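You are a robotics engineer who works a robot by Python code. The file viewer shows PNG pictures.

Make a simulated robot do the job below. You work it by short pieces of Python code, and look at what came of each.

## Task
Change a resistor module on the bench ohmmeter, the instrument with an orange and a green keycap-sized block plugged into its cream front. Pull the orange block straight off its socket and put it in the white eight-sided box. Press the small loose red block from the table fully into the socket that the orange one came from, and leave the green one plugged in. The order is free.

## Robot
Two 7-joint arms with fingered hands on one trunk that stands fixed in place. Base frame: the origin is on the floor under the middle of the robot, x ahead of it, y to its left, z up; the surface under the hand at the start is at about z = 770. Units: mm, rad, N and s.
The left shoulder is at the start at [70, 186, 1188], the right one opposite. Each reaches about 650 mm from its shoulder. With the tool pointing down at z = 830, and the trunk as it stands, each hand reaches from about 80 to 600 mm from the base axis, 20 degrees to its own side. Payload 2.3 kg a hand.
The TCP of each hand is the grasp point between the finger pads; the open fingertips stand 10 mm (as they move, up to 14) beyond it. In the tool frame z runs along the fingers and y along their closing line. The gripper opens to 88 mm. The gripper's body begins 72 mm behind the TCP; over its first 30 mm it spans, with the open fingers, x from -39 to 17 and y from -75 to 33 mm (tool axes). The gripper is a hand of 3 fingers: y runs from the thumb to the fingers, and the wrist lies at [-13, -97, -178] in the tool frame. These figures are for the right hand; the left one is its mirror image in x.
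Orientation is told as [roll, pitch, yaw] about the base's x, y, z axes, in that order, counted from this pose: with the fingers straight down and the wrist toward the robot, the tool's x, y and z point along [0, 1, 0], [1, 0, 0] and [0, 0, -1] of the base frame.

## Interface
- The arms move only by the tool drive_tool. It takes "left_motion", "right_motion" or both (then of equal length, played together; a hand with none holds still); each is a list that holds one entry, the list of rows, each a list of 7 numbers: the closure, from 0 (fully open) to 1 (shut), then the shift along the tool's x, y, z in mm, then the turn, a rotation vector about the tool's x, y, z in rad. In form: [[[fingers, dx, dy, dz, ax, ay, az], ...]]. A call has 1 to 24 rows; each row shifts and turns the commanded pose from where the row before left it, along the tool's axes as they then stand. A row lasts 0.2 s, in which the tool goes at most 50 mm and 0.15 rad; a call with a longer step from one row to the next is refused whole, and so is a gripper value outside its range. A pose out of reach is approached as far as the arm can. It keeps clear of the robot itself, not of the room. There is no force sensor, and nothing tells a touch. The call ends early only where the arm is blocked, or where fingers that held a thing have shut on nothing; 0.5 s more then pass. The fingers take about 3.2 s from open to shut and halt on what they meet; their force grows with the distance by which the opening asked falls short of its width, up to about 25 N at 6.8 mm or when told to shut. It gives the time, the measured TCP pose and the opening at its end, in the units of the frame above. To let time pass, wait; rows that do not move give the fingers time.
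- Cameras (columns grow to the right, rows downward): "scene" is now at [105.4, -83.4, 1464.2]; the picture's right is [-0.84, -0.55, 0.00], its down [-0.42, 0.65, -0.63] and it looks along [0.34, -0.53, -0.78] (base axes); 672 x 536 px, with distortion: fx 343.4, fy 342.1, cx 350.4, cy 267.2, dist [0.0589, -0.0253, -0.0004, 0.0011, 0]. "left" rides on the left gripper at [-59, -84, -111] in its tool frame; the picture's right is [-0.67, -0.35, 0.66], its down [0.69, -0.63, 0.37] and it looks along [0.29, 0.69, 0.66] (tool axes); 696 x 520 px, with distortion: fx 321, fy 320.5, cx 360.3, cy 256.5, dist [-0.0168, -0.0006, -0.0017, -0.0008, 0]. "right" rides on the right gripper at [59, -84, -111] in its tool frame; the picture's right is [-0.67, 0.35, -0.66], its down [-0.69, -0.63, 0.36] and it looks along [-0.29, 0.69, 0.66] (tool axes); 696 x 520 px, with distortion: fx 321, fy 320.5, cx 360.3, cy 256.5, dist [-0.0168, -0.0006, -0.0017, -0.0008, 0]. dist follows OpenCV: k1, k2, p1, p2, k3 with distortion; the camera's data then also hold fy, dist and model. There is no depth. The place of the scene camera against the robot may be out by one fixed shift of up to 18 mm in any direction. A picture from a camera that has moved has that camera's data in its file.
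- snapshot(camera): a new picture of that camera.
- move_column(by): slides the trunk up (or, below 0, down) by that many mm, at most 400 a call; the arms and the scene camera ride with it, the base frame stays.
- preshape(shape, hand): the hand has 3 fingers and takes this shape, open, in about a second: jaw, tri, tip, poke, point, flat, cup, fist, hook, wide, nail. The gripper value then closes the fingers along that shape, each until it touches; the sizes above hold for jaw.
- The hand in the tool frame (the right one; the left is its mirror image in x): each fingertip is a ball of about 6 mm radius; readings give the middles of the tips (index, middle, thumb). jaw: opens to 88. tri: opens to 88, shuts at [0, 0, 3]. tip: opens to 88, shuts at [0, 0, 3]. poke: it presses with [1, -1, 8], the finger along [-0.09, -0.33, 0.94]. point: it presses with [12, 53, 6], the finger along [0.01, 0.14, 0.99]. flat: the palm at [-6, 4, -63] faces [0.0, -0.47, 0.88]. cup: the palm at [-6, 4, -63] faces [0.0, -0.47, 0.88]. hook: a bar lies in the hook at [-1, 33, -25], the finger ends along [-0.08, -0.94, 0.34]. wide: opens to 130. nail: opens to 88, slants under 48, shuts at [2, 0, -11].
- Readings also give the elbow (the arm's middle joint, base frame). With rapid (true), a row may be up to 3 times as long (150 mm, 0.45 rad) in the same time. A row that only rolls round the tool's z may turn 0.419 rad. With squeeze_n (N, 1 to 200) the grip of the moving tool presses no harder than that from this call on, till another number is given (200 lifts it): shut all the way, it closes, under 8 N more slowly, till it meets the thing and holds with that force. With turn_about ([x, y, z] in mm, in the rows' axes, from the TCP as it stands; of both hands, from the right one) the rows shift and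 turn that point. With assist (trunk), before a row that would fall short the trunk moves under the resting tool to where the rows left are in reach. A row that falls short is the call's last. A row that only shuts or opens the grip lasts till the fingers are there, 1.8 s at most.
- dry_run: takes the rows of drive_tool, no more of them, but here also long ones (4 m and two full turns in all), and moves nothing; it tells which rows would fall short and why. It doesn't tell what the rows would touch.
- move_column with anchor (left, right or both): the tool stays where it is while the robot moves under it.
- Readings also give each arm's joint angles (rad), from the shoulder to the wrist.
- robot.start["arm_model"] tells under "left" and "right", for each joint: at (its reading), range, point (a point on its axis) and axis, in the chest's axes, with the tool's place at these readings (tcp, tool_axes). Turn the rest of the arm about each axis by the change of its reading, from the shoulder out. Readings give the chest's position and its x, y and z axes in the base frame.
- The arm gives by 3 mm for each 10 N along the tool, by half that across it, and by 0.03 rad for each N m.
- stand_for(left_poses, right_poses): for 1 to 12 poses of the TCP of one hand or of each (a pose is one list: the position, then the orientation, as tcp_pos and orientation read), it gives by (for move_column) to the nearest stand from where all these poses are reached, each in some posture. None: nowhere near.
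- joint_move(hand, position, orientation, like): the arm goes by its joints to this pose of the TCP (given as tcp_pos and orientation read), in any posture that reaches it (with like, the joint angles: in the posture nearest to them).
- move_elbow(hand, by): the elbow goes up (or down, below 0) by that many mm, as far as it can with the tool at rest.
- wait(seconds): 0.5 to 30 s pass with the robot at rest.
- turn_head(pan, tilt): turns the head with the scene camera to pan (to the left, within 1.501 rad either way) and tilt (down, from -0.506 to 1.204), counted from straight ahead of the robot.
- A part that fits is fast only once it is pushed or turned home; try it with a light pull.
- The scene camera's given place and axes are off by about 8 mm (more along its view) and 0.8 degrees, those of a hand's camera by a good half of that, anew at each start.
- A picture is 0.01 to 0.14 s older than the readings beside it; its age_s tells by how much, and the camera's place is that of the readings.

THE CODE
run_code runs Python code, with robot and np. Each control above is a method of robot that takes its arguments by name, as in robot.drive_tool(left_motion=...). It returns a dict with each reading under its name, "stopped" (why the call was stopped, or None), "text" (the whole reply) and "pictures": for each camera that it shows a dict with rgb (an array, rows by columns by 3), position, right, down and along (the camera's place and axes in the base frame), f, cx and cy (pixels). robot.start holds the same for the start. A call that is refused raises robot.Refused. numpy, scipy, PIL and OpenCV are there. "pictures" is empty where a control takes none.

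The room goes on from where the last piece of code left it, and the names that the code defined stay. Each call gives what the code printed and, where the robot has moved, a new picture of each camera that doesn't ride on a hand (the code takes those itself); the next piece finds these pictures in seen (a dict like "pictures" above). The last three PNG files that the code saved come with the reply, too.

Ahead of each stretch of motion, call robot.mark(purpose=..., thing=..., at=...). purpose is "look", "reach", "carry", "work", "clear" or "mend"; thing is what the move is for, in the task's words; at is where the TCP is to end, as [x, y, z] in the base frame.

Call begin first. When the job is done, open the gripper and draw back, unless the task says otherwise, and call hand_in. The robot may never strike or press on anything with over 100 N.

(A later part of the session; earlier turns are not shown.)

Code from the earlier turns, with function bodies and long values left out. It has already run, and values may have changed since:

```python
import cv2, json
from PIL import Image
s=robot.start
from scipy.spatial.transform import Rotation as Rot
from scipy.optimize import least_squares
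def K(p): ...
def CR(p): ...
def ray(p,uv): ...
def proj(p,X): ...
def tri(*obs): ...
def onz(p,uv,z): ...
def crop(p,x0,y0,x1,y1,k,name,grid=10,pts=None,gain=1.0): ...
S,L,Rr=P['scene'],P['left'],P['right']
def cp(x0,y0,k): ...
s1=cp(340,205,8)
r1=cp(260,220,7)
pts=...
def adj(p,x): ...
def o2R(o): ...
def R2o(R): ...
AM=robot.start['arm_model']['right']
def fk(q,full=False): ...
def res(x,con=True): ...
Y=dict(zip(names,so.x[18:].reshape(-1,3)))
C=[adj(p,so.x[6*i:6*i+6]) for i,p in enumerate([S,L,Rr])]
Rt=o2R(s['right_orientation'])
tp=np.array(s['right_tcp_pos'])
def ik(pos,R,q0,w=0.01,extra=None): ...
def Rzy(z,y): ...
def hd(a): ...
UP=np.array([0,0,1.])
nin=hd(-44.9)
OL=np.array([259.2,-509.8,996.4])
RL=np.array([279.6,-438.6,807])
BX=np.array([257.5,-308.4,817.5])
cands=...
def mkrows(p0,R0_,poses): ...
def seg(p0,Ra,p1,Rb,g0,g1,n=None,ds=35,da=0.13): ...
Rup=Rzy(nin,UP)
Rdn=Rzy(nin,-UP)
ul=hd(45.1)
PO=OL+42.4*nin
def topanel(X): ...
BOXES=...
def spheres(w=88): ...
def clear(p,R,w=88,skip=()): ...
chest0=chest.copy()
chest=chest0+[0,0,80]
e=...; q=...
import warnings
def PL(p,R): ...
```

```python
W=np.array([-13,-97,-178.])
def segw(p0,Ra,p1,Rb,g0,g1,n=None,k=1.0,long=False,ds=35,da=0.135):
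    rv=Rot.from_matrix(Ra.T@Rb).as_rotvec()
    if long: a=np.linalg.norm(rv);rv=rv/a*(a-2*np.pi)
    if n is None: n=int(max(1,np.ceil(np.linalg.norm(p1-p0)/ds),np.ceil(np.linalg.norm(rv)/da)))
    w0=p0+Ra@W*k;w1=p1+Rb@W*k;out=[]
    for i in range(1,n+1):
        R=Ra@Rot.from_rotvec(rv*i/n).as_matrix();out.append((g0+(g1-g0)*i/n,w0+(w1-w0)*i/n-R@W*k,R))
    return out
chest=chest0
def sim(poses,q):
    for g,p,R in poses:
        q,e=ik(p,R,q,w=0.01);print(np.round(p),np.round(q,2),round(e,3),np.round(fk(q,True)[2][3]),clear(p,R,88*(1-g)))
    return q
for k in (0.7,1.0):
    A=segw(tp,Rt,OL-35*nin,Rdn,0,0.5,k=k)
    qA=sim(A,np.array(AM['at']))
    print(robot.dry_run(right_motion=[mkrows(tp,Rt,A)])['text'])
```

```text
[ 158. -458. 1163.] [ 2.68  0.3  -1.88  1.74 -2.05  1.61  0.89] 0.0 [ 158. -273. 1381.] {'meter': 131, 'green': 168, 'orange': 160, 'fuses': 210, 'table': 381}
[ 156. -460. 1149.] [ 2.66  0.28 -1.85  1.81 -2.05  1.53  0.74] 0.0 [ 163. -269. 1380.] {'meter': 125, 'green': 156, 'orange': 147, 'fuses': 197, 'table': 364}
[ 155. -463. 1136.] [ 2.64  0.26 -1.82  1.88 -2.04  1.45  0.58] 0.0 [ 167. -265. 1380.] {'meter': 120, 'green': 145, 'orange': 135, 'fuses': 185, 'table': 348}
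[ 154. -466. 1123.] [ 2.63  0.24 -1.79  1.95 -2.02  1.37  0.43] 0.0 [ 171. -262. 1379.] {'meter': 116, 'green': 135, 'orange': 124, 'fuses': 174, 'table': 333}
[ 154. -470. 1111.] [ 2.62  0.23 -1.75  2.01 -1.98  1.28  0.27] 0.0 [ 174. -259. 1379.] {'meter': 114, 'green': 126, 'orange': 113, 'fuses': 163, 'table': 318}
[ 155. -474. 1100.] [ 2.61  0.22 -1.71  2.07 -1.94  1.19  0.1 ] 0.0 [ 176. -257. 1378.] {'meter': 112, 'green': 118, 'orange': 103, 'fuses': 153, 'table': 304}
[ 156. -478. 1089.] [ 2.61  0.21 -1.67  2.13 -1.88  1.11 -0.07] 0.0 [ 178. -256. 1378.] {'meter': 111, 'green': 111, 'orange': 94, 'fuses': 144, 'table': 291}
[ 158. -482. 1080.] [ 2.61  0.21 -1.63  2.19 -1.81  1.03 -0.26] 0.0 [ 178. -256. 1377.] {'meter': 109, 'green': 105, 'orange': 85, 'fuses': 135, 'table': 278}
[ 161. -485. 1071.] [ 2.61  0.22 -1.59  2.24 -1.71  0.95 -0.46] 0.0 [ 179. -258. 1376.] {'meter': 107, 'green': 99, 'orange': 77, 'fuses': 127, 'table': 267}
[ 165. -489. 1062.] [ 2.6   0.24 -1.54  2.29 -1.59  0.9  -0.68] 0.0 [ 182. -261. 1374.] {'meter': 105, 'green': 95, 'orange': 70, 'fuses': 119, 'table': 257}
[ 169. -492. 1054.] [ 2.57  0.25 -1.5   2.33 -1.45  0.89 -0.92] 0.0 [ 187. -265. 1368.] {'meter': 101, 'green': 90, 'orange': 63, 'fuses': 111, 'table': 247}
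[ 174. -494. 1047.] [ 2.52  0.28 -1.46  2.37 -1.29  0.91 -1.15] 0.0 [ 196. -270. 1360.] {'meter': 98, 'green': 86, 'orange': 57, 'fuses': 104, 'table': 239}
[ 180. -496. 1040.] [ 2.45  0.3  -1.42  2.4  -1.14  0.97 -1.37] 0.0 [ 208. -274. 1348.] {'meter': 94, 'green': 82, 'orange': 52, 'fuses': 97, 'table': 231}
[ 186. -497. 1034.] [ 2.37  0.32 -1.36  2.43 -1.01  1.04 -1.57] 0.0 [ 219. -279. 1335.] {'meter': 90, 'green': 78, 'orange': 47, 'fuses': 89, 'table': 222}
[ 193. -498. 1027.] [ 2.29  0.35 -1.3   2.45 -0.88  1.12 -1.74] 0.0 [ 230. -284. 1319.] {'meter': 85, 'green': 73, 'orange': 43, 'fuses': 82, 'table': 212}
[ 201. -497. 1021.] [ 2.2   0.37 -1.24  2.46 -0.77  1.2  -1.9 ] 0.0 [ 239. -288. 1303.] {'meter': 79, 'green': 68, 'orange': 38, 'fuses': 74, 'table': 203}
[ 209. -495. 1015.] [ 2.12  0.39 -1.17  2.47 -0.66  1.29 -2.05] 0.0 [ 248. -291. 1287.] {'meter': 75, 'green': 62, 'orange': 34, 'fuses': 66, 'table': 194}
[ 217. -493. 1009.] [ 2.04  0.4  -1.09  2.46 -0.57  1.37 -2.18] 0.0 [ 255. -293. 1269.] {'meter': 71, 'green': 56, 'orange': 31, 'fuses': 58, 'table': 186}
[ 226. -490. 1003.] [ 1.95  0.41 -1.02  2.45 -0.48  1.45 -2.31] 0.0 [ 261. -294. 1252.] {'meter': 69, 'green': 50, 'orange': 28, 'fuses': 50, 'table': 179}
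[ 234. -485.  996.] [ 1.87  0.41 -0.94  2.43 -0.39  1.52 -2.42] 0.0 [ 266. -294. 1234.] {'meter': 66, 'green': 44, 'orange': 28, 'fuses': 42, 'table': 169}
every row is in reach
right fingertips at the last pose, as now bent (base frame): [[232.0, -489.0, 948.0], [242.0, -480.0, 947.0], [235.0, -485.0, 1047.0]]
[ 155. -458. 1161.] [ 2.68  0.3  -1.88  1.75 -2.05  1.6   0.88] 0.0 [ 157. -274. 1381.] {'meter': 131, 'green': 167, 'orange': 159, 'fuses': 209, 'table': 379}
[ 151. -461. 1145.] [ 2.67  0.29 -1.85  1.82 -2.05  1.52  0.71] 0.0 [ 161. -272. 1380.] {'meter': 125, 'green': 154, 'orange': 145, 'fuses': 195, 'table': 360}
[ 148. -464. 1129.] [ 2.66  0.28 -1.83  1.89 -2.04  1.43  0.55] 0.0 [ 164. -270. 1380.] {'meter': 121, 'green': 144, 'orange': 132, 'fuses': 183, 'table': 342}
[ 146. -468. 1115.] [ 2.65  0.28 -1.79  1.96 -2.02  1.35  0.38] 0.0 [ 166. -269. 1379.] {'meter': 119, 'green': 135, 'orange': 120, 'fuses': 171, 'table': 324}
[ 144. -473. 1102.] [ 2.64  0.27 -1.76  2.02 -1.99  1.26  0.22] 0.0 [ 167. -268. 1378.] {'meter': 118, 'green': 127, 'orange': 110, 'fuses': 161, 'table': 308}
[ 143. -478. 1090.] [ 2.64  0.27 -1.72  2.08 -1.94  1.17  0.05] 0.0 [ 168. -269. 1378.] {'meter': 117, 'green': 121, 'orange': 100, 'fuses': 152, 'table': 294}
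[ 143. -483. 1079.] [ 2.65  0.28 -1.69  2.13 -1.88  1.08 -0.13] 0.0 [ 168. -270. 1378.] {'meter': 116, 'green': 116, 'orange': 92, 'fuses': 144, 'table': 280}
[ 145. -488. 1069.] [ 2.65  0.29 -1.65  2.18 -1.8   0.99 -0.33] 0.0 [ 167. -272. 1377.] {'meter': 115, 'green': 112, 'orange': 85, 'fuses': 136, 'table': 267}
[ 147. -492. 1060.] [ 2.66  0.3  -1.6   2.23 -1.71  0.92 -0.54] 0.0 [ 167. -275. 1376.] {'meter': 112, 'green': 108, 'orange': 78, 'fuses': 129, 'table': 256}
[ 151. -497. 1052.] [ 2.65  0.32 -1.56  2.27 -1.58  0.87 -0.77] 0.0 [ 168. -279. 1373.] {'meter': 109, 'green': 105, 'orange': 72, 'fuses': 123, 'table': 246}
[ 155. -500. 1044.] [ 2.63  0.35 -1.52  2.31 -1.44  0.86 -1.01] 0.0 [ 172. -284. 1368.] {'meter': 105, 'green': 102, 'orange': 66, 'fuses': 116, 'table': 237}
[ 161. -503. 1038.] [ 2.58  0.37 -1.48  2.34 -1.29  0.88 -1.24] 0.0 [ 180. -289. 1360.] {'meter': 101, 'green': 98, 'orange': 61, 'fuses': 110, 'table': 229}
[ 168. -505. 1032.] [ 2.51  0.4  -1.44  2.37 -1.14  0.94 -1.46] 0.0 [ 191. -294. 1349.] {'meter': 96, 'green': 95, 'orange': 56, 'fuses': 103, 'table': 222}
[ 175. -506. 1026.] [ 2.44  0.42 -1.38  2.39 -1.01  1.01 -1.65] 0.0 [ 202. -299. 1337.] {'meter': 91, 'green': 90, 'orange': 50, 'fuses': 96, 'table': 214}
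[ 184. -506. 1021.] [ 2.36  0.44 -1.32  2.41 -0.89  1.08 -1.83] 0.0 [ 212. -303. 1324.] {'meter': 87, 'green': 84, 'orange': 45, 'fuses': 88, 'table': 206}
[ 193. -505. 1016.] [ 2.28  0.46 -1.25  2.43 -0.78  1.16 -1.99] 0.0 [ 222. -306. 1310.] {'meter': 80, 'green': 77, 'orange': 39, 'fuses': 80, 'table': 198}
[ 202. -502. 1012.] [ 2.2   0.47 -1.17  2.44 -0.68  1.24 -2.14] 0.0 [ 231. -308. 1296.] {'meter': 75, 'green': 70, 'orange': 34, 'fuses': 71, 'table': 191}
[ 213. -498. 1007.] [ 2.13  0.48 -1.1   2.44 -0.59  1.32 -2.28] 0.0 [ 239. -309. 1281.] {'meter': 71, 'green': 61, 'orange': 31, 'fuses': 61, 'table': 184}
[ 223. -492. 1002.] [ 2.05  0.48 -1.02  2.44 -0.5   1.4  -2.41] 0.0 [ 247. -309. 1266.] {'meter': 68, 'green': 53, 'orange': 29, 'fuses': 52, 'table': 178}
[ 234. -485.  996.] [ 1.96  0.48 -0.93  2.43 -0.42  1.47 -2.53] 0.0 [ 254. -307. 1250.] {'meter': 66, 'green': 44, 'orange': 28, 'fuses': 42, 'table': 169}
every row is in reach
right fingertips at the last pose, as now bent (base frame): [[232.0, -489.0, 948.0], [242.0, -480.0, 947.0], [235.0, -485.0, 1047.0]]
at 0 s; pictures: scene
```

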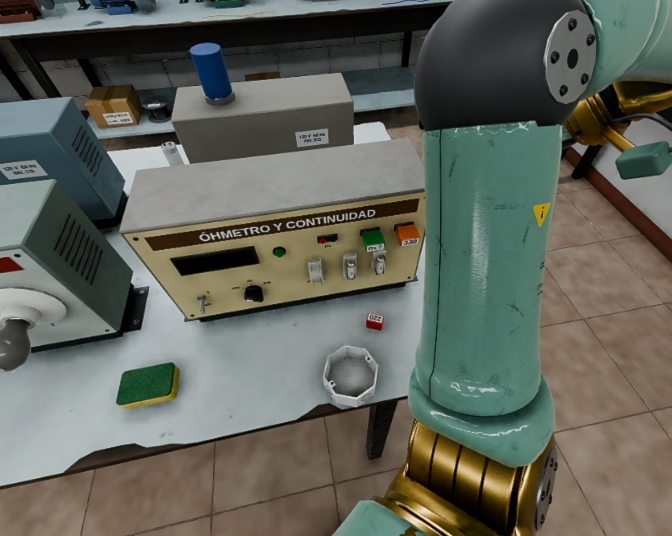

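```python
Rred=Rzy(-UP,hd(-69))
Rbox=Rzy(-UP,hd(-45))
pG=OL+12*nin;pOut=OL-25*nin
def choose(p0,Ra,p1,Rb,q,sign):
    # direction of the big turn: about the last joint's axis with this sign
    ax=np.array([0,.605,.796]);rv=Rot.from_matrix(Ra.T@Rb).as_rotvec()
    return np.sign(rv@ax)!=sign
for hdg in (-45,-20):
  Rbox=Rzy(-UP,hd(hdg))
  lg=choose(pOut,Rdn,BX+55*UP,Rbox,qA,+1);print('long',lg)
  B=segw(pOut,Rdn,BX+55*UP,Rbox,.8,.8,k=0.3,long=lg)
  qB=sim(B,qA)
lg2=choose(RL+40*UP,Rred,pOut,Rdn,qB,-1);print('long',lg2)
qB=sim(segw(BX+55*UP,Rbox,RL+40*UP,Rred,.5,.5,k=0)+[(.5,RL-12*UP,Rred)],qB)
D=segw(RL+40*UP,Rred,pOut,Rdn,.8,.8,k=0.6,long=lg2)
qD=sim(D,qB)
```

```text
48, 'table': 155}
[ 235. -451.  959.] [ 2.24  0.54 -0.69  2.48 -0.17  1.12 -2.15] 0.0 [ 228. -314. 1292.] {'meter': 85, 'green': 55, 'orange': 50, 'fuses': 53, 'table': 154}
[ 235. -443.  952.] [ 2.28  0.56 -0.66  2.48 -0.13  1.08 -2.09] 0.0 [ 222. -319. 1295.] {'meter': 90, 'green': 62, 'orange': 58, 'fuses': 58, 'table': 151}
[ 235. -435.  946.] [ 2.31  0.6  -0.63  2.48 -0.09  1.04 -2.03] 0.0 [ 215. -325. 1297.] {'meter': 95, 'green': 69, 'orange': 67, 'fuses': 63, 'table': 148}
[ 235. -426.  939.] [ 2.35  0.63 -0.6   2.48 -0.05  1.01 -1.97] 0.0 [ 208. -331. 1299.] {'meter': 100, 'green': 76, 'orange': 77, 'fuses': 68, 'table': 145}
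[ 235. -417.  933.] [ 2.38  0.67 -0.58  2.48 -0.02  0.99 -1.92] 0.0 [ 201. -337. 1299.] {'meter': 105, 'green': 84, 'orange': 88, 'fuses': 73, 'table': 142}
[ 235. -408.  927.] [ 2.41  0.72 -0.55  2.48  0.01  0.96 -1.86] 0.0 [ 193. -345. 1297.] {'meter': 110, 'green': 91, 'orange': 98, 'fuses': 78, 'table': 136}
[ 236. -399.  921.] [ 2.44  0.77 -0.54  2.48  0.03  0.95 -1.8 ] 0.0 [ 185. -353. 1295.] {'meter': 115, 'green': 98, 'orange': 109, 'fuses': 83, 'table': 131}
[ 237. -390.  915.] [ 2.47  0.82 -0.53  2.47  0.05  0.93 -1.75] 0.0 [ 176. -361. 1291.] {'meter': 120, 'green': 104, 'orange': 120, 'fuses': 88, 'table': 126}
[ 238. -381.  909.] [ 2.5   0.88 -0.52  2.47  0.06  0.93 -1.69] 0.0 [ 167. -369. 1286.] {'meter': 125, 'green': 108, 'orange': 130, 'fuses': 93, 'table': 121}
[ 240. -372.  904.] [ 2.53  0.94 -0.52  2.47  0.07  0.92 -1.63] 0.0 [ 158. -377. 1279.] {'meter': 129, 'green': 109, 'orange': 138, 'fuses': 97, 'table': 117}
[ 242. -362.  898.] [ 2.56  1.   -0.52  2.46  0.07  0.92 -1.56] 0.0 [ 148. -384. 1272.] {'meter': 130, 'green': 110, 'orange': 140, 'fuses': 98, 'table': 113}
[ 244. -353.  894.] [ 2.59  1.07 -0.53  2.46  0.06  0.92 -1.5 ] 0.0 [ 138. -391. 1263.] {'meter': 130, 'green': 111, 'orange': 142, 'fuses': 98, 'table': 109}
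[ 246. -344.  889.] [ 2.62  1.13 -0.55  2.46  0.04  0.93 -1.42] 0.0 [ 129. -397. 1253.] {'meter': 130, 'green': 113, 'orange': 144, 'fuses': 98, 'table': 105}
[ 249. -335.  884.] [ 2.66  1.2  -0.57  2.45  0.02  0.94 -1.34] 0.0 [ 120. -402. 1243.] {'meter': 130, 'green': 114, 'orange': 145, 'fuses': 98, 'table': 102}
[ 252. -326.  880.] [ 2.68  1.26 -0.6   2.45 -0.01  0.95 -1.25] 0.0 [ 112. -407. 1232.] {'meter': 130, 'green': 115, 'orange': 147, 'fuses': 98, 'table': 99}
[ 254. -317.  876.] [ 2.71  1.31 -0.62  2.45 -0.06  0.96 -1.15] 0.0 [ 105. -410. 1221.] {'meter': 130, 'green': 116, 'orange': 149, 'fuses': 98, 'table': 95}
[ 258. -308.  872.] [ 2.72  1.37 -0.65  2.44 -0.1   0.97 -1.05] 0.0 [  99. -412. 1210.] {'meter': 131, 'green': 118, 'orange': 152, 'fuses': 99, 'table': 92}
long True
[ 261. -327.  869.] [ 2.74  1.38 -0.64  2.39 -0.04  0.99 -1.  ] 0.0 [  98. -412. 1209.] {'meter': 114, 'green': 99, 'orange': 135, 'fuses': 82, 'table': 88}
[ 264. -346.  865.] [ 2.75  1.4  -0.63  2.34  0.04  1.01 -0.96] 0.0 [  96. -413. 1206.] {'meter': 98, 'green': 82, 'orange': 119, 'fuses': 66, 'table': 84}
[ 267. -364.  862.] [ 2.77  1.42 -0.61  2.28  0.13  1.02 -0.94] 0.0 [  95. -413. 1201.] {'meter': 83, 'green': 67, 'orange': 102, 'fuses': 51, 'table': 81}
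[ 270. -383.  858.] [ 2.78  1.45 -0.58  2.21  0.22  1.04 -0.94] 0.0 [  92. -414. 1195.] {'meter': 67, 'green': 57, 'orange': 86, 'fuses': 35, 'table': 77}
[ 273. -401.  854.] [ 2.8   1.49 -0.55  2.13  0.31  1.06 -0.95] 0.0 [  90. -414. 1187.] {'meter': 53, 'green': 50, 'orange': 71, 'fuses': 21, 'table': 73}
[ 276. -420.  851.] [ 2.83  1.55 -0.52  2.05  0.4   1.09 -0.98] 0.0 [  86. -414. 1176.] {'meter': 39, 'green': 39, 'orange': 56, 'fuses': 7, 'table': 70}
[ 280. -439.  847.] [ 2.87  1.62 -0.48  1.95  0.47  1.13 -1.03] 0.0 [  83. -413. 1163.] {'meter': 25, 'green': 30, 'orange': 43, 'fuses': -7, 'table': 66}
[ 280. -439.  795.] [ 2.95  1.88 -0.53  1.75  0.31  1.11 -1.14] 0.0 [  73. -399. 1104.] {'meter': 25, 'green': 72, 'orange': 81, 'fuses': 3, 'table': 14}
[ 273. -443.  852.] [ 2.92  1.59 -0.54  1.97  0.47  1.16 -1.13] 0.0 [  85. -414. 1168.] {'meter': 25, 'green': 27, 'orange': 41, 'fuses': -7, 'table': 70}
[ 267. -447.  856.] [ 2.92  1.57 -0.55  1.98  0.47  1.18 -1.24] 0.0 [  86. -414. 1172.] {'meter': 24, 'green': 24, 'orange': 39, 'fuses': -8, 'table': 75}
[ 261. -451.  862.] [ 2.91  1.55 -0.55  2.    0.46  1.21 -1.35] 0.0 [  87. -414. 1177.] {'meter': 25, 'green': 23, 'orange': 38, 'fuses': -7, 'table': 81}
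[ 256. -456.  868.] [ 2.91  1.53 -0.55  2.02  0.45  1.23 -1.45] 0.0 [  88. -414. 1181.] {'meter': 26, 'green': 22, 'orange': 38, 'fuses': -6, 'table': 86}
[ 251. -461.  874.] [ 2.89  1.51 -0.55  2.04  0.43  1.25 -1.56] 0.0 [  89. -414. 1186.] {'meter': 27, 'green': 21, 'orange': 38, 'fuses': -5, 'table': 91}
[ 246. -465.  880.] [ 2.88  1.49 -0.55  2.06  0.41  1.26 -1.65] 0.0 [  90. -414. 1190.] {'meter': 29, 'green': 21, 'orange': 38, 'fuses': -3, 'table': 97}
[ 243. -470.  887.] [ 2.86  1.46 -0.55  2.08  0.39  1.28 -1.75] 0.0 [  92. -414. 1196.] {'meter': 31, 'green': 22, 'orange': 39, 'fuses': -1, 'table': 103}
[ 239. -474.  894.] [ 2.84  1.43 -0.55  2.1   0.37  1.29 -1.84] 0.0 [  94. -413. 1201.] {'meter': 33, 'green': 24, 'orange': 41, 'fuses': 1, 'table': 109}
[ 237. -479.  901.] [ 2.82  1.4  -0.55  2.12  0.35  1.29 -1.92] 0.0 [  96. -413. 1207.] {'meter': 36, 'green': 26, 'orange': 42, 'fuses': 4, 'table': 115}
[ 235. -483.  908.] [ 2.79  1.37 -0.55  2.14  0.32  1.3  -2.  ] 0.0 [  99. -412. 1214.] {'meter': 40, 'green': 26, 'orange': 44, 'fuses': 8, 'table': 122}
[ 233. -487.  915.] [ 2.76  1.33 -0.56  2.16  0.29  1.3  -2.08] 0.0 [ 103. -410. 1220.] {'meter': 43, 'green': 27, 'orange': 46, 'fuses': 11, 'table': 128}
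[ 232. -490.  922.] [ 2.74  1.29 -0.56  2.19  0.26  1.29 -2.15] 0.0 [ 107. -408. 1228.] {'meter': 44, 'green': 29, 'orange': 47, 'fuses': 12, 'table': 134}
[ 232. -493.  930.] [ 2.71  1.25 -0.57  2.21  0.23  1.29 -2.21] 0.0 [ 112. -406. 1235.] {'meter': 46, 'green': 31, 'orange': 45, 'fuses': 14, 'table': 141}
[ 232. -496.  937.] [ 2.68  1.2  -0.59  2.23  0.19  1.28 -2.28] 0.0 [ 118. -403. 1242.] {'meter': 47, 'green': 33, 'orange': 42, 'fuses': 16, 'table': 147}
[ 232. -498.  944.] [ 2.65  1.16 -0.61  2.25  0.15  1.28 -2.33] 0.0 [ 123. -400. 1250.] {'meter': 46, 'green': 36, 'orange': 38, 'fuses': 18, 'table': 150}
[ 233. -500.  950.] [ 2.62  1.11 -0.63  2.27  0.11  1.27 -2.39] 0.0 [ 130. -396. 1256.] {'meter': 45, 'green': 40, 'orange': 32, 'fuses': 21, 'table': 153}
[ 234. -501.  957.] [ 2.59  1.06 -0.65  2.29  0.07  1.26 -2.44] 0.0 [ 136. -392. 1263.] {'meter': 45, 'green': 40, 'orange': 26, 'fuses': 24, 'table': 153}
[ 235. -502.  963.] [ 2.56  1.02 -0.68  2.3   0.02  1.25 -2.49] 0.0 [ 143. -387. 1269.] {'meter': 44, 'green': 40, 'orange': 20, 'fuses': 26, 'table': 154}
[ 236. -502.  968.] [ 2.54  0.97 -0.71  2.32 -0.04  1.25 -2.54] 0.0 [ 150. -382. 1274.] {'meter': 45, 'green': 40, 'orange': 16, 'fuses': 29, 'table': 155}
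[ 237. -502.  974.] [ 2.51  0.93 -0.74  2.34 -0.09  1.24 -2.58] 0.0 [ 157. -377. 1279.] {'meter': 45, 'green': 41, 'orange': 14, 'fuses': 32, 'table': 156}
[ 238. -501.  979.] [ 2.48  0.88 -0.77  2.35 -0.15  1.24 -2.63] 0.0 [ 164. -372. 1283.] {'meter': 46, 'green': 40, 'orange': 12, 'fuses': 32, 'table': 157}
[ 239. -500.  983.] [ 2.45  0.84 -0.8   2.36 -0.21  1.24 -2.68] 0.0 [ 171. -366. 1286.] {'meter': 47, 'green': 38, 'orange': 10, 'fuses': 32, 'table': 159}
[ 240. -499.  987.] [ 2.42  0.8  -0.84  2.37 -0.27  1.24 -2.72] 0.0 [ 178. -361. 1289.] {'meter': 49, 'green': 37, 'orange': 9, 'fuses': 33, 'table': 161}
[ 241. -497.  991.] [ 2.39  0.76 -0.87  2.38 -0.33  1.24 -2.77] 0.0 [ 185. -355. 1291.] {'meter': 51, 'green': 36, 'orange': 10, 'fuses': 35, 'table': 163}
[ 241. -495.  994.] [ 2.36  0.72 -0.91  2.39 -0.39  1.25 -2.82] 0.0 [ 192. -350. 1292.] {'meter': 54, 'green': 35, 'orange': 12, 'fuses': 36, 'table': 166}
[ 241. -492.  996.] [ 2.33  0.68 -0.95  2.39 -0.45  1.26 -2.87] 0.0 [ 199. -344. 1292.] {'meter': 56, 'green': 36, 'orange': 14, 'fuses': 39, 'table': 169}
at 0 s; pictures: none, as the robot has not moved
```

```python
def ease(n,a=0.18):
    t=(np.arange(n)+.5)/n;v=np.clip(np.minimum(t,1-t)/a,0,1)*.85+.15;return np.cumsum(v)/v.sum()
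def pathw(p0,Ra,p1,Rb,g0,g1,n,k=0.,long=False,a=.18):
    rv=Rot.from_matrix(Ra.T@Rb).as_rotvec()
    if long: an=np.linalg.norm(rv);rv=rv/an*(an-2*np.pi)
    w0=p0+Ra@W*k;w1=p1+Rb@W*k;out=[]
    for t in ease(n,a):
        R=Ra@Rot.from_rotvec(rv*t).as_matrix();out.append((g0+(g1-g0)*t,w0+(w1-w0)*t-R@W*k,R))
    return out
CMD=dict(p=tp.copy(),R=Rt.copy(),g=0.)
LOG=[]
def state(r): return np.array(r['right_tcp_pos']),o2R(r['right_orientation'])
def go(poses,**kw):
    global last
    rows=mkrows(CMD['p'],CMD['R'],poses)
    r=robot.drive_tool(right_motion=[rows],**kw);last=r;LOG.append(r)
    CMD['g'],CMD['p'],CMD['R']=poses[-1]
    p,R=state(r)
    print('stopped',r['stopped'],'t',r['t'],'pos',p,'err',np.round(p-CMD['p'],1),np.round(Rot.from_matrix(R@CMD['R'].T).as_rotvec(),3),'w',r['right_width'],'tips',r['right_fingertips'],'q',r['right_joint angles'],'elbow',r['right_elbow'],'chest',r['chest position'])
    return r
V={}
def shot(name,cams=('right','scene')):
    for c in cams:
        r=robot.snapshot(camera=c);p=dict(r['pictures'][c])
        rr=r if 'right_tcp_pos' in r else last
        p['tp'],p['tR']=state(rr);p['tips']=np.array(rr['right_fingertips']);p['cam']=c;V[name+'_'+c[0]]=p
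def save(p,name,k=2,gain=1.2):
    Image.fromarray(np.clip(p['rgb']*gain,0,255).astype(np.uint8)).resize((p['rgb'].shape[1]*k,p['rgb'].shape[0]*k),Image.LANCZOS).save(name)
pPre=OL-35*nin
A=pathw(tp,Rt,pPre,Rdn,0,0.5,22,k=0.9)
print(max(np.linalg.norm(r[4:]) for r in mkrows(tp,Rt,A)))
d=robot.dry_run(right_motion=[mkrows(tp,Rt,A)])['text'];print(d)
if d.startswith('every'):
    robot.mark(purpose='reach',thing='orange block',at=list(map(float,pPre)))
    r=go(A);print(r['text'])
    shot('pre');save(V['pre_r'],'a.png');save(V['pre_s'],'b.png')
```

```text
0.13915137424229684
every row is in reach
right fingertips at the last pose, as now bent (base frame): [[232.0, -489.0, 948.0], [242.0, -480.0, 947.0], [235.0, -485.0, 1047.0]]
stopped None t 5.5 pos [ 236.6 -484.7  998.6] err [2.2 0.4 2.2] [-0.001  0.     0.   ] w 44.2 tips [[4.6, 27.9, 3.5], [-8.7, 27.7, 2.6], [0.5, -29.3, 2.0]] q [1.99, 0.492, -0.939, 2.456, -0.422, 1.485, -2.559] elbow [256.6, -309.8, 1254.5] chest [4.3, -2.8, 1189.7]
t: 5.5
left_tcp_pos: [348.8, -35.8, 1282.3]
left_orientation: [0.002, 0.003, -0.001]
left_width: 87.4
left_shape: jaw
left_fingertips: [[-4.6, 49.6, 1.5], [8.9, 50.1, 2.5], [0.0, -50.4, 0.8]]
left_joint angles: [2.651, 0.028, 1.44, 1.25, 2.018, 1.602, -1.941]
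left_elbow: [180.4, 170.2, 1389.3]
right_tcp_pos: [236.6, -484.7, 998.6]
right_orientation: [1.679, 1.57, -2.246]
right_width: 44.2
right_shape: jaw
right_fingertips: [[4.6, 27.9, 3.5], [-8.7, 27.7, 2.6], [0.5, -29.3, 2.0]]
right_joint angles: [1.99, 0.492, -0.939, 2.456, -0.422, 1.485, -2.559]
right_elbow: [256.6, -309.8, 1254.5]
right joints allow a turn about the tool's z of: [2.094, -1.047]
trunk travel left (down, up): [-746.0, 94.0]
chest position: [4.3, -2.8, 1189.7]
chest axes: [[1.0, 0.0, -0.0033], [0.0, 1.0, 0.0028], [0.0033, -0.0028, 1.0]]
head pan, tilt: [-0.993, 0.885]
at 6 s; pictures: scene, a.png, b.png
```

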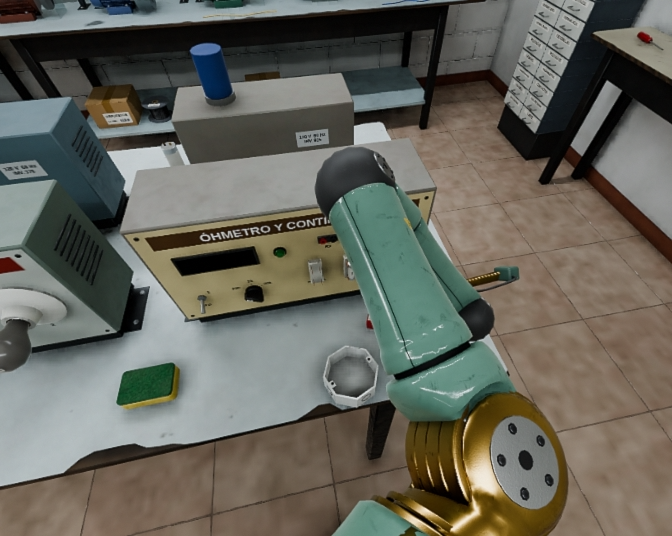

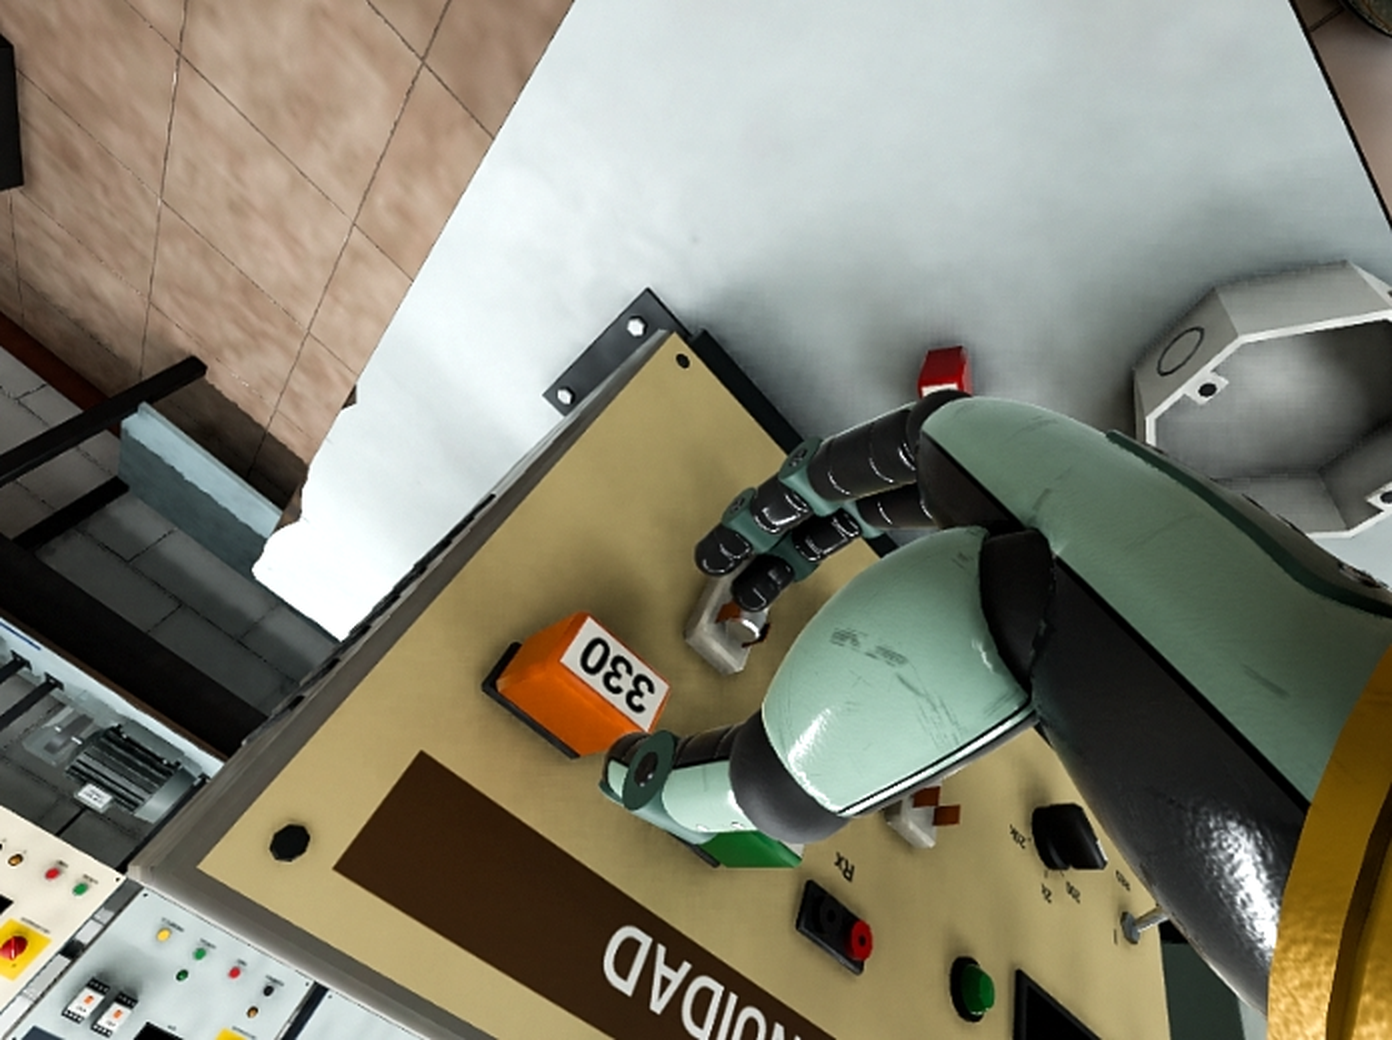

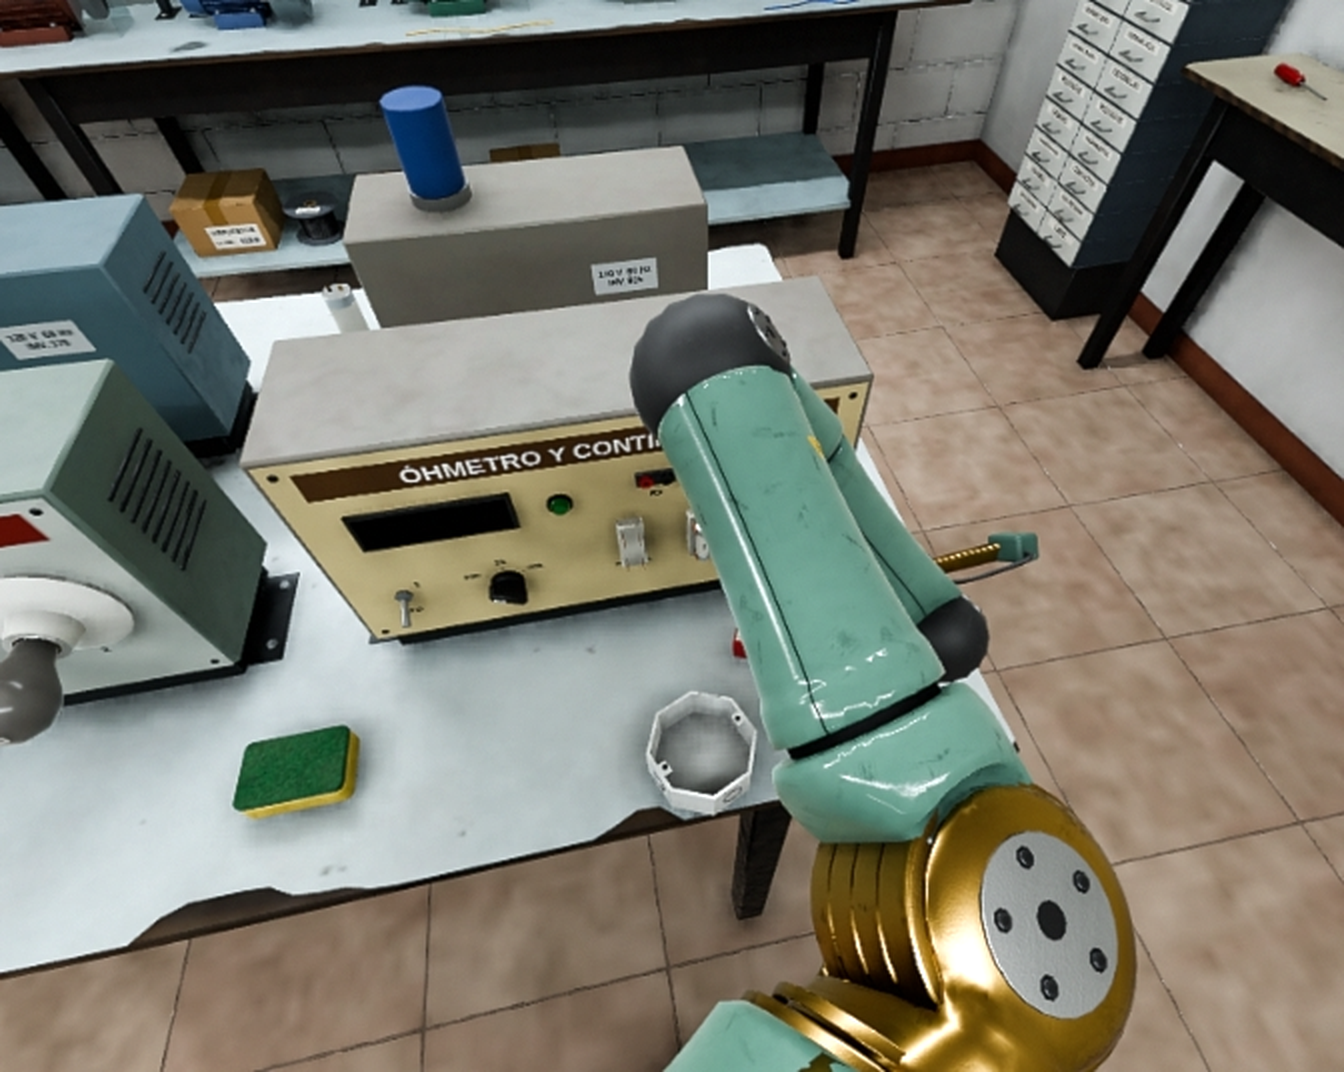

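```python
p=V['pre_r']
print({k:v for k,v in p.items() if k!='rgb'})
print('mount via reading',p['tR'].T@(p['position']-p['tp']),CR(p)@p['tR'])
print('mount via cmd',CMD['R'].T@(p['position']-CMD['p']),CR(p)@CMD['R'])
print({k:v for k,v in V['pre_s'].items() if k!='rgb'})
crop(p,225,255,405,415,6,'a.png',gain=1.5)
crop(p,90,350,250,470,6,'b.png',gain=1.5)
crop(p,260,130,696,280,3,'c.png',gain=1.2)
```

```text
{'position': array([ 116.5, -449.1, 1083.3]), 'right': array([ 0.007,  0.937, -0.349]), 'down': array([0.743, 0.229, 0.629]), 'along': array([ 0.669, -0.264, -0.695]), 'f': 321.0, 'cx': 360.3, 'cy': 256.5, 'fy': 320.5, 'dist': array([-0.017, -0.001, -0.002, -0.001,  0.   ]), 'model': 'radial', 'age_s': 0.026, 'tp': array([ 236.6, -484.7,  998.6]), 'tR': array([[-0.706, -0.   ,  0.709],
       [-0.709, -0.001, -0.706],
       [ 0.001, -1.   ,  0.   ]]), 'tips': array([[  4.6,  27.9,   3.5],
       [ -8.7,  27.7,   2.6],
       [  0.5, -29.3,   2. ]]), 'cam': 'right'}
mount via reading [  59.598  -84.662 -110.208] [[-0.669  0.349 -0.656]
 [-0.686 -0.629  0.365]
 [-0.285  0.695  0.66 ]]
mount via cmd [  57.732  -86.9   -108.926] [[-0.669  0.349 -0.656]
 [-0.687 -0.629  0.365]
 [-0.285  0.695  0.66 ]]
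{'position': array([ 106.4,  -83.2, 1465.1]), 'right': array([-0.838, -0.546,  0.001]), 'down': array([-0.425,  0.65 , -0.63 ]), 'along': array([ 0.343, -0.528, -0.776]), 'f': 343.4, 'cx': 350.4, 'cy': 267.2, 'fy': 342.1, 'dist': array([ 0.059, -0.025, -0.   ,  0.001,  0.   ]), 'model': 'radial', 'age_s': 0.039, 'tp': array([ 236.6, -484.7,  998.6]), 'tR': array([[-0.706, -0.   ,  0.709],
       [-0.709, -0.001, -0.706],
       [ 0.001, -1.   ,  0.   ]]), 'tips': array([[  4.6,  27.9,   3.5],
       [ -8.7,  27.7,   2.6],
       [  0.5, -29.3,   2. ]]), 'cam': 'scene'}
at 6 s; pictures: a.png, b.png, c.png
```

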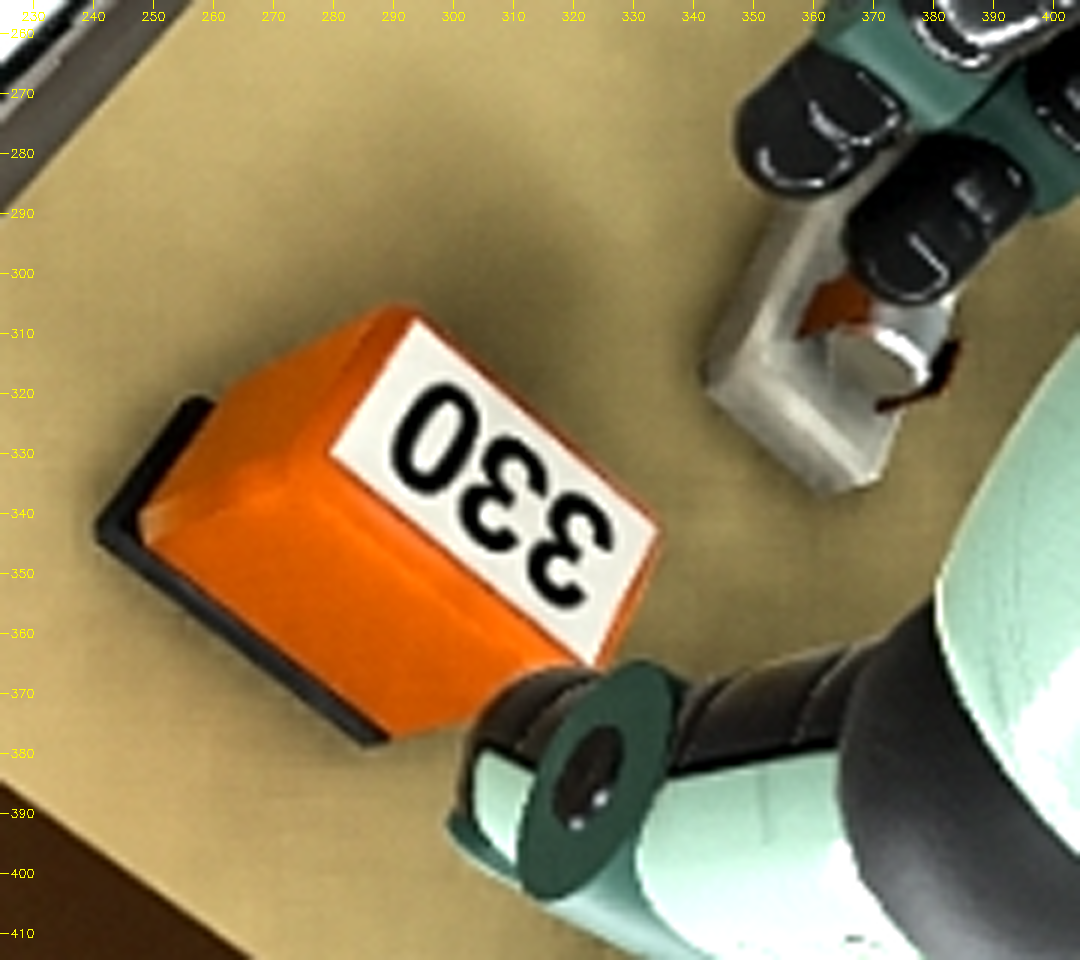

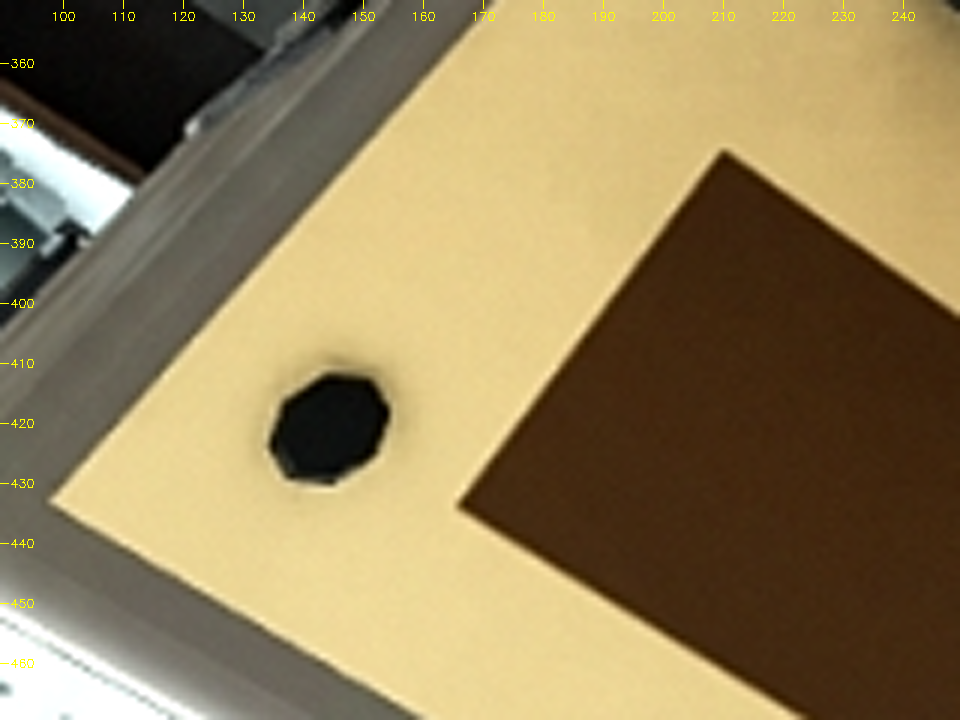

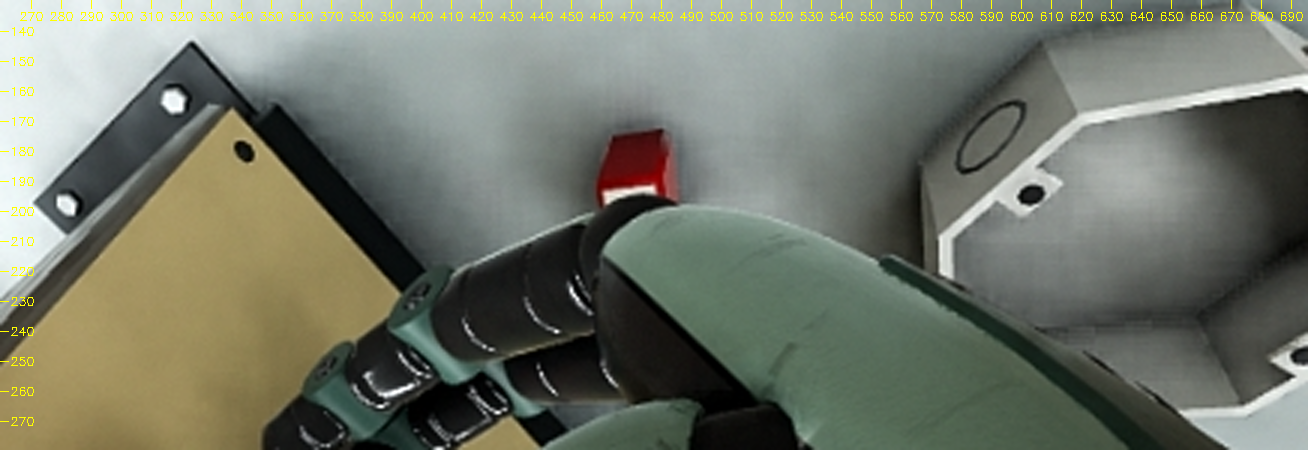

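```python
from scipy.ndimage import map_coordinates
def quad(p,c,w=2.5,frac=(.15,.85),ch=None):
    im=p['rgb'].astype(float);g=im@np.array([.299,.587,.114]) if ch is None else im@np.array(ch)
    c=np.array(c,float)
    for it in range(3):
        lines=[]
        for i in range(len(c)):
            a,b=c[i],c[(i+1)%len(c)];t=(b-a)/np.linalg.norm(b-a);n=np.array([-t[1],t[0]]);E=[]
            fr=frac[i] if isinstance(frac,list) else frac
            for f in np.linspace(*fr,25):
                m=a+(b-a)*f;ss=np.linspace(-w,w,51);v=map_coordinates(g,[m[1]+ss*n[1],m[0]+ss*n[0]],order=3)
                sg=np.sign((c.mean(0)-m)@n);d=np.gradient(v)*sg;j=np.argmax(d);ww=np.clip(d-d[j]*.5,0,None)*(abs(ss-ss[j])<1.3)
                E.append(m+n*(ww@ss)/ww.sum())
            l=cv2.fitLine(np.array(E,np.float32),cv2.DIST_HUBER,0.3,.01,.01)[:,0];lines.append(np.cross([l[2],l[3],1.],[l[2]+l[0]*20,l[3]+l[1]*20,1.]))
        c=np.array([(lambda x:x[:2]/x[2])(np.cross(lines[i-1],lines[i])) for i in range(len(c))])
    return c
pa=cp(225,255,6);pb=cp(90,350,6);pc=cp(260,130,3)
qo=quad(p,[pa(593,668),pa(328,453),pa(416,319),pa(659,531)]);print(qo)
S['cam']='scene';L['cam']='left';Rr['cam']='right';Rr['tp'],Rr['tR']=tp,Rt;Rr['tips']=np.array(s['right_fingertips'])
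V['s0']=S;V['l0']=L;V['r0']=Rr
nm_={id(S):'s0',id(L):'l0',id(Rr):'r0'}
OBS={k:[(nm_[id(a)],uv,.4) for a,uv in o] for k,o in pts.items()}
def add(k,v,uv,sg=.4): OBS.setdefault(k,[]).append((v,tuple(uv),sg))
for k,uv in zip(['or_TL','or_TR','or_BR','or_BL'],qo): add(k,'pre_r',uv,.25)
add('bandBR','pre_r',pb(723,148));add('bandTR','pre_r',pb(456,506));add('bandTR','r0',r1(853,714))
add('screwBR','pre_r',pc(244.5,151));add('ear2','pre_r',pc(1031,194));add('ear1','pre_r',pc(1302,355),.8)
add('bolt1','pre_r',pc(174,100));add('bolt1','r0',r1(181,1121));add('bolt2','pre_r',pc(68,204));add('bolt2','r0',r1(447,1050))
add('screwTR','pre_r',pb(330,428),.8);add('screwTR','pre_s',(852.5/2-.5,395.5/2-.5),.6)
add('screwTL','pre_s',(272.5/2-.5,478.5/2-.5),.6)
add('red2','pre_r',pc(605,189),.7);add('red3','pre_r',pc(656,185),.7)
def fproj(p,X):
    c=p['M']@(X-p['position']);x,y=c[0]/c[2],c[1]/c[2];k1,k2,p1,p2,k3=p['dist'];r2_=x*x+y*y;f=1+k1*r2_+k2*r2_*r2_
    return np.array([p['f']*(x*f+2*p1*x*y+p2*(r2_+2*x*x))+p['cx'],p['fy']*(y*f+p1*(r2_+2*y*y)+2*p2*x*y)+p['cy']])
def adj2(p,m,e):
    if 'M0' not in p: p['M0']=CR(p)
    M0=p['M0'];q=dict(p);M=Rot.from_rotvec(m[3:]+e[3:]).as_matrix().T@M0
    q['M']=M;q['right'],q['down'],q['along']=M;q['position']=np.array(p['position'])+M0.T@m[:3]+e[:3];return q
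CAMS=['scene','left','right']
TIPOBS=[]
def BA(verbose=True):
    global CV,Y,MNT
    vs=sorted({v for o in OBS.values() for v,_,_ in o});ns=[k for k in OBS if len(OBS[k])>1]
    def un(x):
        m=dict(zip(CAMS,x[:18].reshape(3,6)));e=dict(zip(vs,x[18:18+6*len(vs)].reshape(-1,6)))
        return m,e,{v:adj2(V[v],m[V[v]['cam']],e[v]) for v in vs},dict(zip(ns,x[18+6*len(vs):].reshape(-1,3)))
    def f(x):
        m,e,Cv,Y=un(x);r=[]
        for k in ns:
            for v,uv,sg in OBS[k]: r+=list((fproj(Cv[v],Y[k])-uv)/sg)
        for c,(a,b) in zip(CAMS,[(9,.009),(3,.005),(3,.005)]): r+=list(m[c][:3]/a)+list(m[c][3:]/b)
        for v in vs: r+=list(e[v][:3]/.7)+list(e[v][3:]/.0012)
        for v,i,uv,sg in TIPOBS:
            c=adj2(TOOLCAM,m['right'],np.zeros(6));r+=list((fproj(c,V[v]['tips'][i])-uv)/sg)
        for a,b in [('screwBR','screwBL'),('bandBL','bandBR'),('bandTL','bandTR'),('dispBL','dispBR'),('ear1','ear2'),('or_TL','gr_TL'),('or_TL','or_TR'),('bolt1','bolt2')]: r.append((Y[a][2]-Y[b][2])/.3)
        r+=list((Y['screwTR']-Y['screwBR'])[:2]/.5)+list((Y['screwTL']-Y['screwBL'])[:2]/.5)
        return np.array(r)
    x0=np.r_[np.zeros(18+6*len(vs)),np.concatenate([tri(*[(V[v],uv) for v,uv,_ in OBS[k]])[0] for k in ns])]
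    so=least_squares(f,x0,x_scale='jac',loss='soft_l1',f_scale=2,max_nfev=30);MNT,e,CV,Y=un(so.x)
    cov=np.linalg.inv(so.jac.T@so.jac)
    print('cost',so.cost,'mount',MNT['right'],'+-',np.sqrt(np.diag(cov))[12:18]);print({v:np.round(e[v][:3],1).tolist() for v in vs})
    if verbose:
        for k in ns: print(k,np.round(Y[k],1),np.round([fproj(CV[v],Y[k])-uv for v,uv,_ in OBS[k]],1).tolist())
Mt=(CR(Rr)@Rt+CR(p)@p['tR'])/2
TOOLCAM=dict(p);TOOLCAM.pop('M0',None);TOOLCAM['right'],TOOLCAM['down'],TOOLCAM['along']=Mt;TOOLCAM['position']=np.array([59.2,-84,-110.8])
BA()
print('tips pred',[(fproj(adj2(TOOLCAM,MNT['right'],np.zeros(6)),t)-[225,255]+.5)*6 for t in p['tips']])
OLn=np.mean([Y[k] for k in ['or_TL','or_TR','or_BR','or_BL']],0);print(OLn,'in tool',p['tR'].T@(OLn-p['tp']))
print(np.linalg.norm(Y['or_TL']-Y['or_TR']),np.linalg.norm(Y['or_BL']-Y['or_BR']),np.linalg.norm(Y['or_TL']-Y['or_BL']),np.linalg.norm(Y['or_TR']-Y['or_BR']))
for a,b in [('screwBL','screwBR'),('bandBL','bandBR'),('bandTL','bandTR')]: d=Y[a]-Y[b];print(np.degrees(np.arctan2(d[1],d[0])))
```

```text
[[322.913 365.636]
 [279.487 329.95 ]
 [293.862 307.591]
 [334.1   342.593]]
cost 19.442401774573614 mount [ 1.35  -2.229  0.213 -0.002  0.008  0.007] +- [0.767 0.815 2.434 0.002 0.002 0.003]
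{'l0': [-0.0, 0.0, 0.1], 'pre_r': [-0.0, 0.0, -0.1], 'pre_s': [-0.0, 0.0, -0.0], 'r0': [0.0, 0.0, 0.0], 's0': [0.1, -0.1, 0.0]}
screwBR [ 266.  -560.4  827.8] [[-0.0, 0.1], [0.2, 0.1], [0.0, 0.0]]
screwTL [ 601.5 -226.3 1061.7] [[0.0, 0.1], [0.2, -0.0], [0.2, 0.0], [0.0, -0.0]]
screwBL [ 601.4 -226.5  827.8] [[-0.1, 0.2], [0.3, -0.1], [-0.1, 0.3]]
bandTL [ 593.8 -234.9 1061.6] [[-0.0, 0.1], [-0.0, -0.1], [0.1, -0.1]]
bandBL [ 593.6 -234.8 1030. ] [[0.1, -0.1], [-0.0, -0.1], [-0.1, -0.0]]
bandBR [ 274.5 -553.  1030.1] [[-0.1, 0.2], [-0.0, -0.1], [-0.1, -0.0]]
dispBL [ 579.5 -245.1  960.5] [[0.2, -0.2], [-0.2, 0.2], [-0.2, 0.1]]
dispBR [ 482.5 -343.1  960.5] [[0.0, -0.1], [-0.1, -0.1], [0.1, -0.1]]
or_TL [ 271.1 -497.4 1006.8] [[0.6, 0.2], [0.3, -0.2], [0.0, 0.0]]
or_TR [ 248.9 -519.  1007. ] [[0.2, -0.0], [0.3, -0.4], [0.0, -0.1]]
or_BR [ 248.6 -518.9  992.2] [[-0.4, -0.1], [-0.2, 0.3], [-0.0, 0.0]]
or_BL [ 271.3 -497.5  991.8] [[-0.4, 0.0], [-0.1, 0.3], [-0.0, 0.0]]
gr_TL [ 316.9 -452.  1006.8] [[0.3, 0.1], [0.1, -0.2]]
gr_TR [ 295.2 -473.6 1006.5] [[-0.0, -0.0], [-0.0, 0.0]]
gr_BR [ 294.4 -473.6  992.1] [[-0.2, -0.7], [-0.3, 0.1]]
gr_BL [ 316.7 -451.9  991.4] [[-0.1, -0.4], [-0.2, 0.1]]
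red1 [ 297.8 -438.7  812.1] [[-0.1, -0.2], [-0.1, 0.1]]
red2 [ 268.3 -450.1  811.1] [[0.0, 0.2], [-0.3, 0.1], [-0.7, 0.6]]
red3 [ 263.9 -435.6  810. ] [[0.0, -0.1], [-0.0, -0.1], [-0.0, -0.2]]
red4 [ 293.2 -425.3  809. ] [[0.1, 0.1], [0.1, -0.0]]
ear1 [ 275.2 -269.3  820.9] [[0.0, 0.3], [0.3, 0.0], [0.3, -0.1]]
ear2 [ 243.3 -346.8  820.9] [[-0.0, 0.2], [0.1, 0.2], [0.1, 0.1]]
spot [ 483.9 -312.9  770.9] [[-0.1, 0.1], [0.0, -0.1]]
spot2 [ 431.6 -344.1  773.6] [[-0.1, -0.2], [-0.2, 0.1]]
bandTR [ 274.9 -553.2 1061.6] [[-0.0, -0.1], [-0.0, -0.1]]
bolt1 [ 277.4 -608.5  781.4] [[0.1, -0.1], [0.1, -0.0]]
bolt2 [ 333.8 -664.6  781.4] [[-0.1, 0.0], [-0.1, -0.0]]
screwTR [ 266.  -560.5 1061.8] [[0.0, 0.1], [0.0, 0.1]]
tips pred [array([794.157, 132.31 ]), array([900.645, 228.923]), array([554.785, 739.497])]
[ 259.961 -508.205  999.444] in tool [ 0.169 -0.841 33.139]
30.968098645457964 31.202363476979944 15.031819275169996 14.7405988702414
44.87579947565937
44.9138912612504
44.9563722643897
at 6 s; pictures: none, as the robot has not moved
```

```python
TC=adj2(TOOLCAM,MNT['right'],np.zeros(6))
p0=CMD['p'].copy();R=CMD['R'];p1=p0+R@np.array([0,0,44.5])
robot.mark(purpose='reach',thing='orange block',at=list(map(float,OLn+12*nin)))
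A=[(g,p0+(p1-p0)*t,R) for g,t in [(.52,.15),(.55,.42),(.58,.7),(.61,.9),(.64,1.)]]+[(1.,p1,R)]
r=go(A)
shot('grip');p=V['grip_r'];save(p,'a.png');crop(p,225,255,405,415,6,'b.png',gain=1.5)
```

```text
stopped None t 8.6 pos [ 267.  -513.6  996. ] err [ 1.1  2.9 -0.4] [0.001 0.    0.   ] w 15.2 tips [[7.9, 14.2, 3.0], [-8.5, 15.9, 2.7], [1.3, -11.7, 1.7]] q [2.007, 0.449, -0.942, 2.285, -0.431, 1.293, -2.461] elbow [254.2, -301.1, 1261.0] chest [5.1, -3.9, 1188.5]
at 9 s; pictures: scene, a.png, b.png
```

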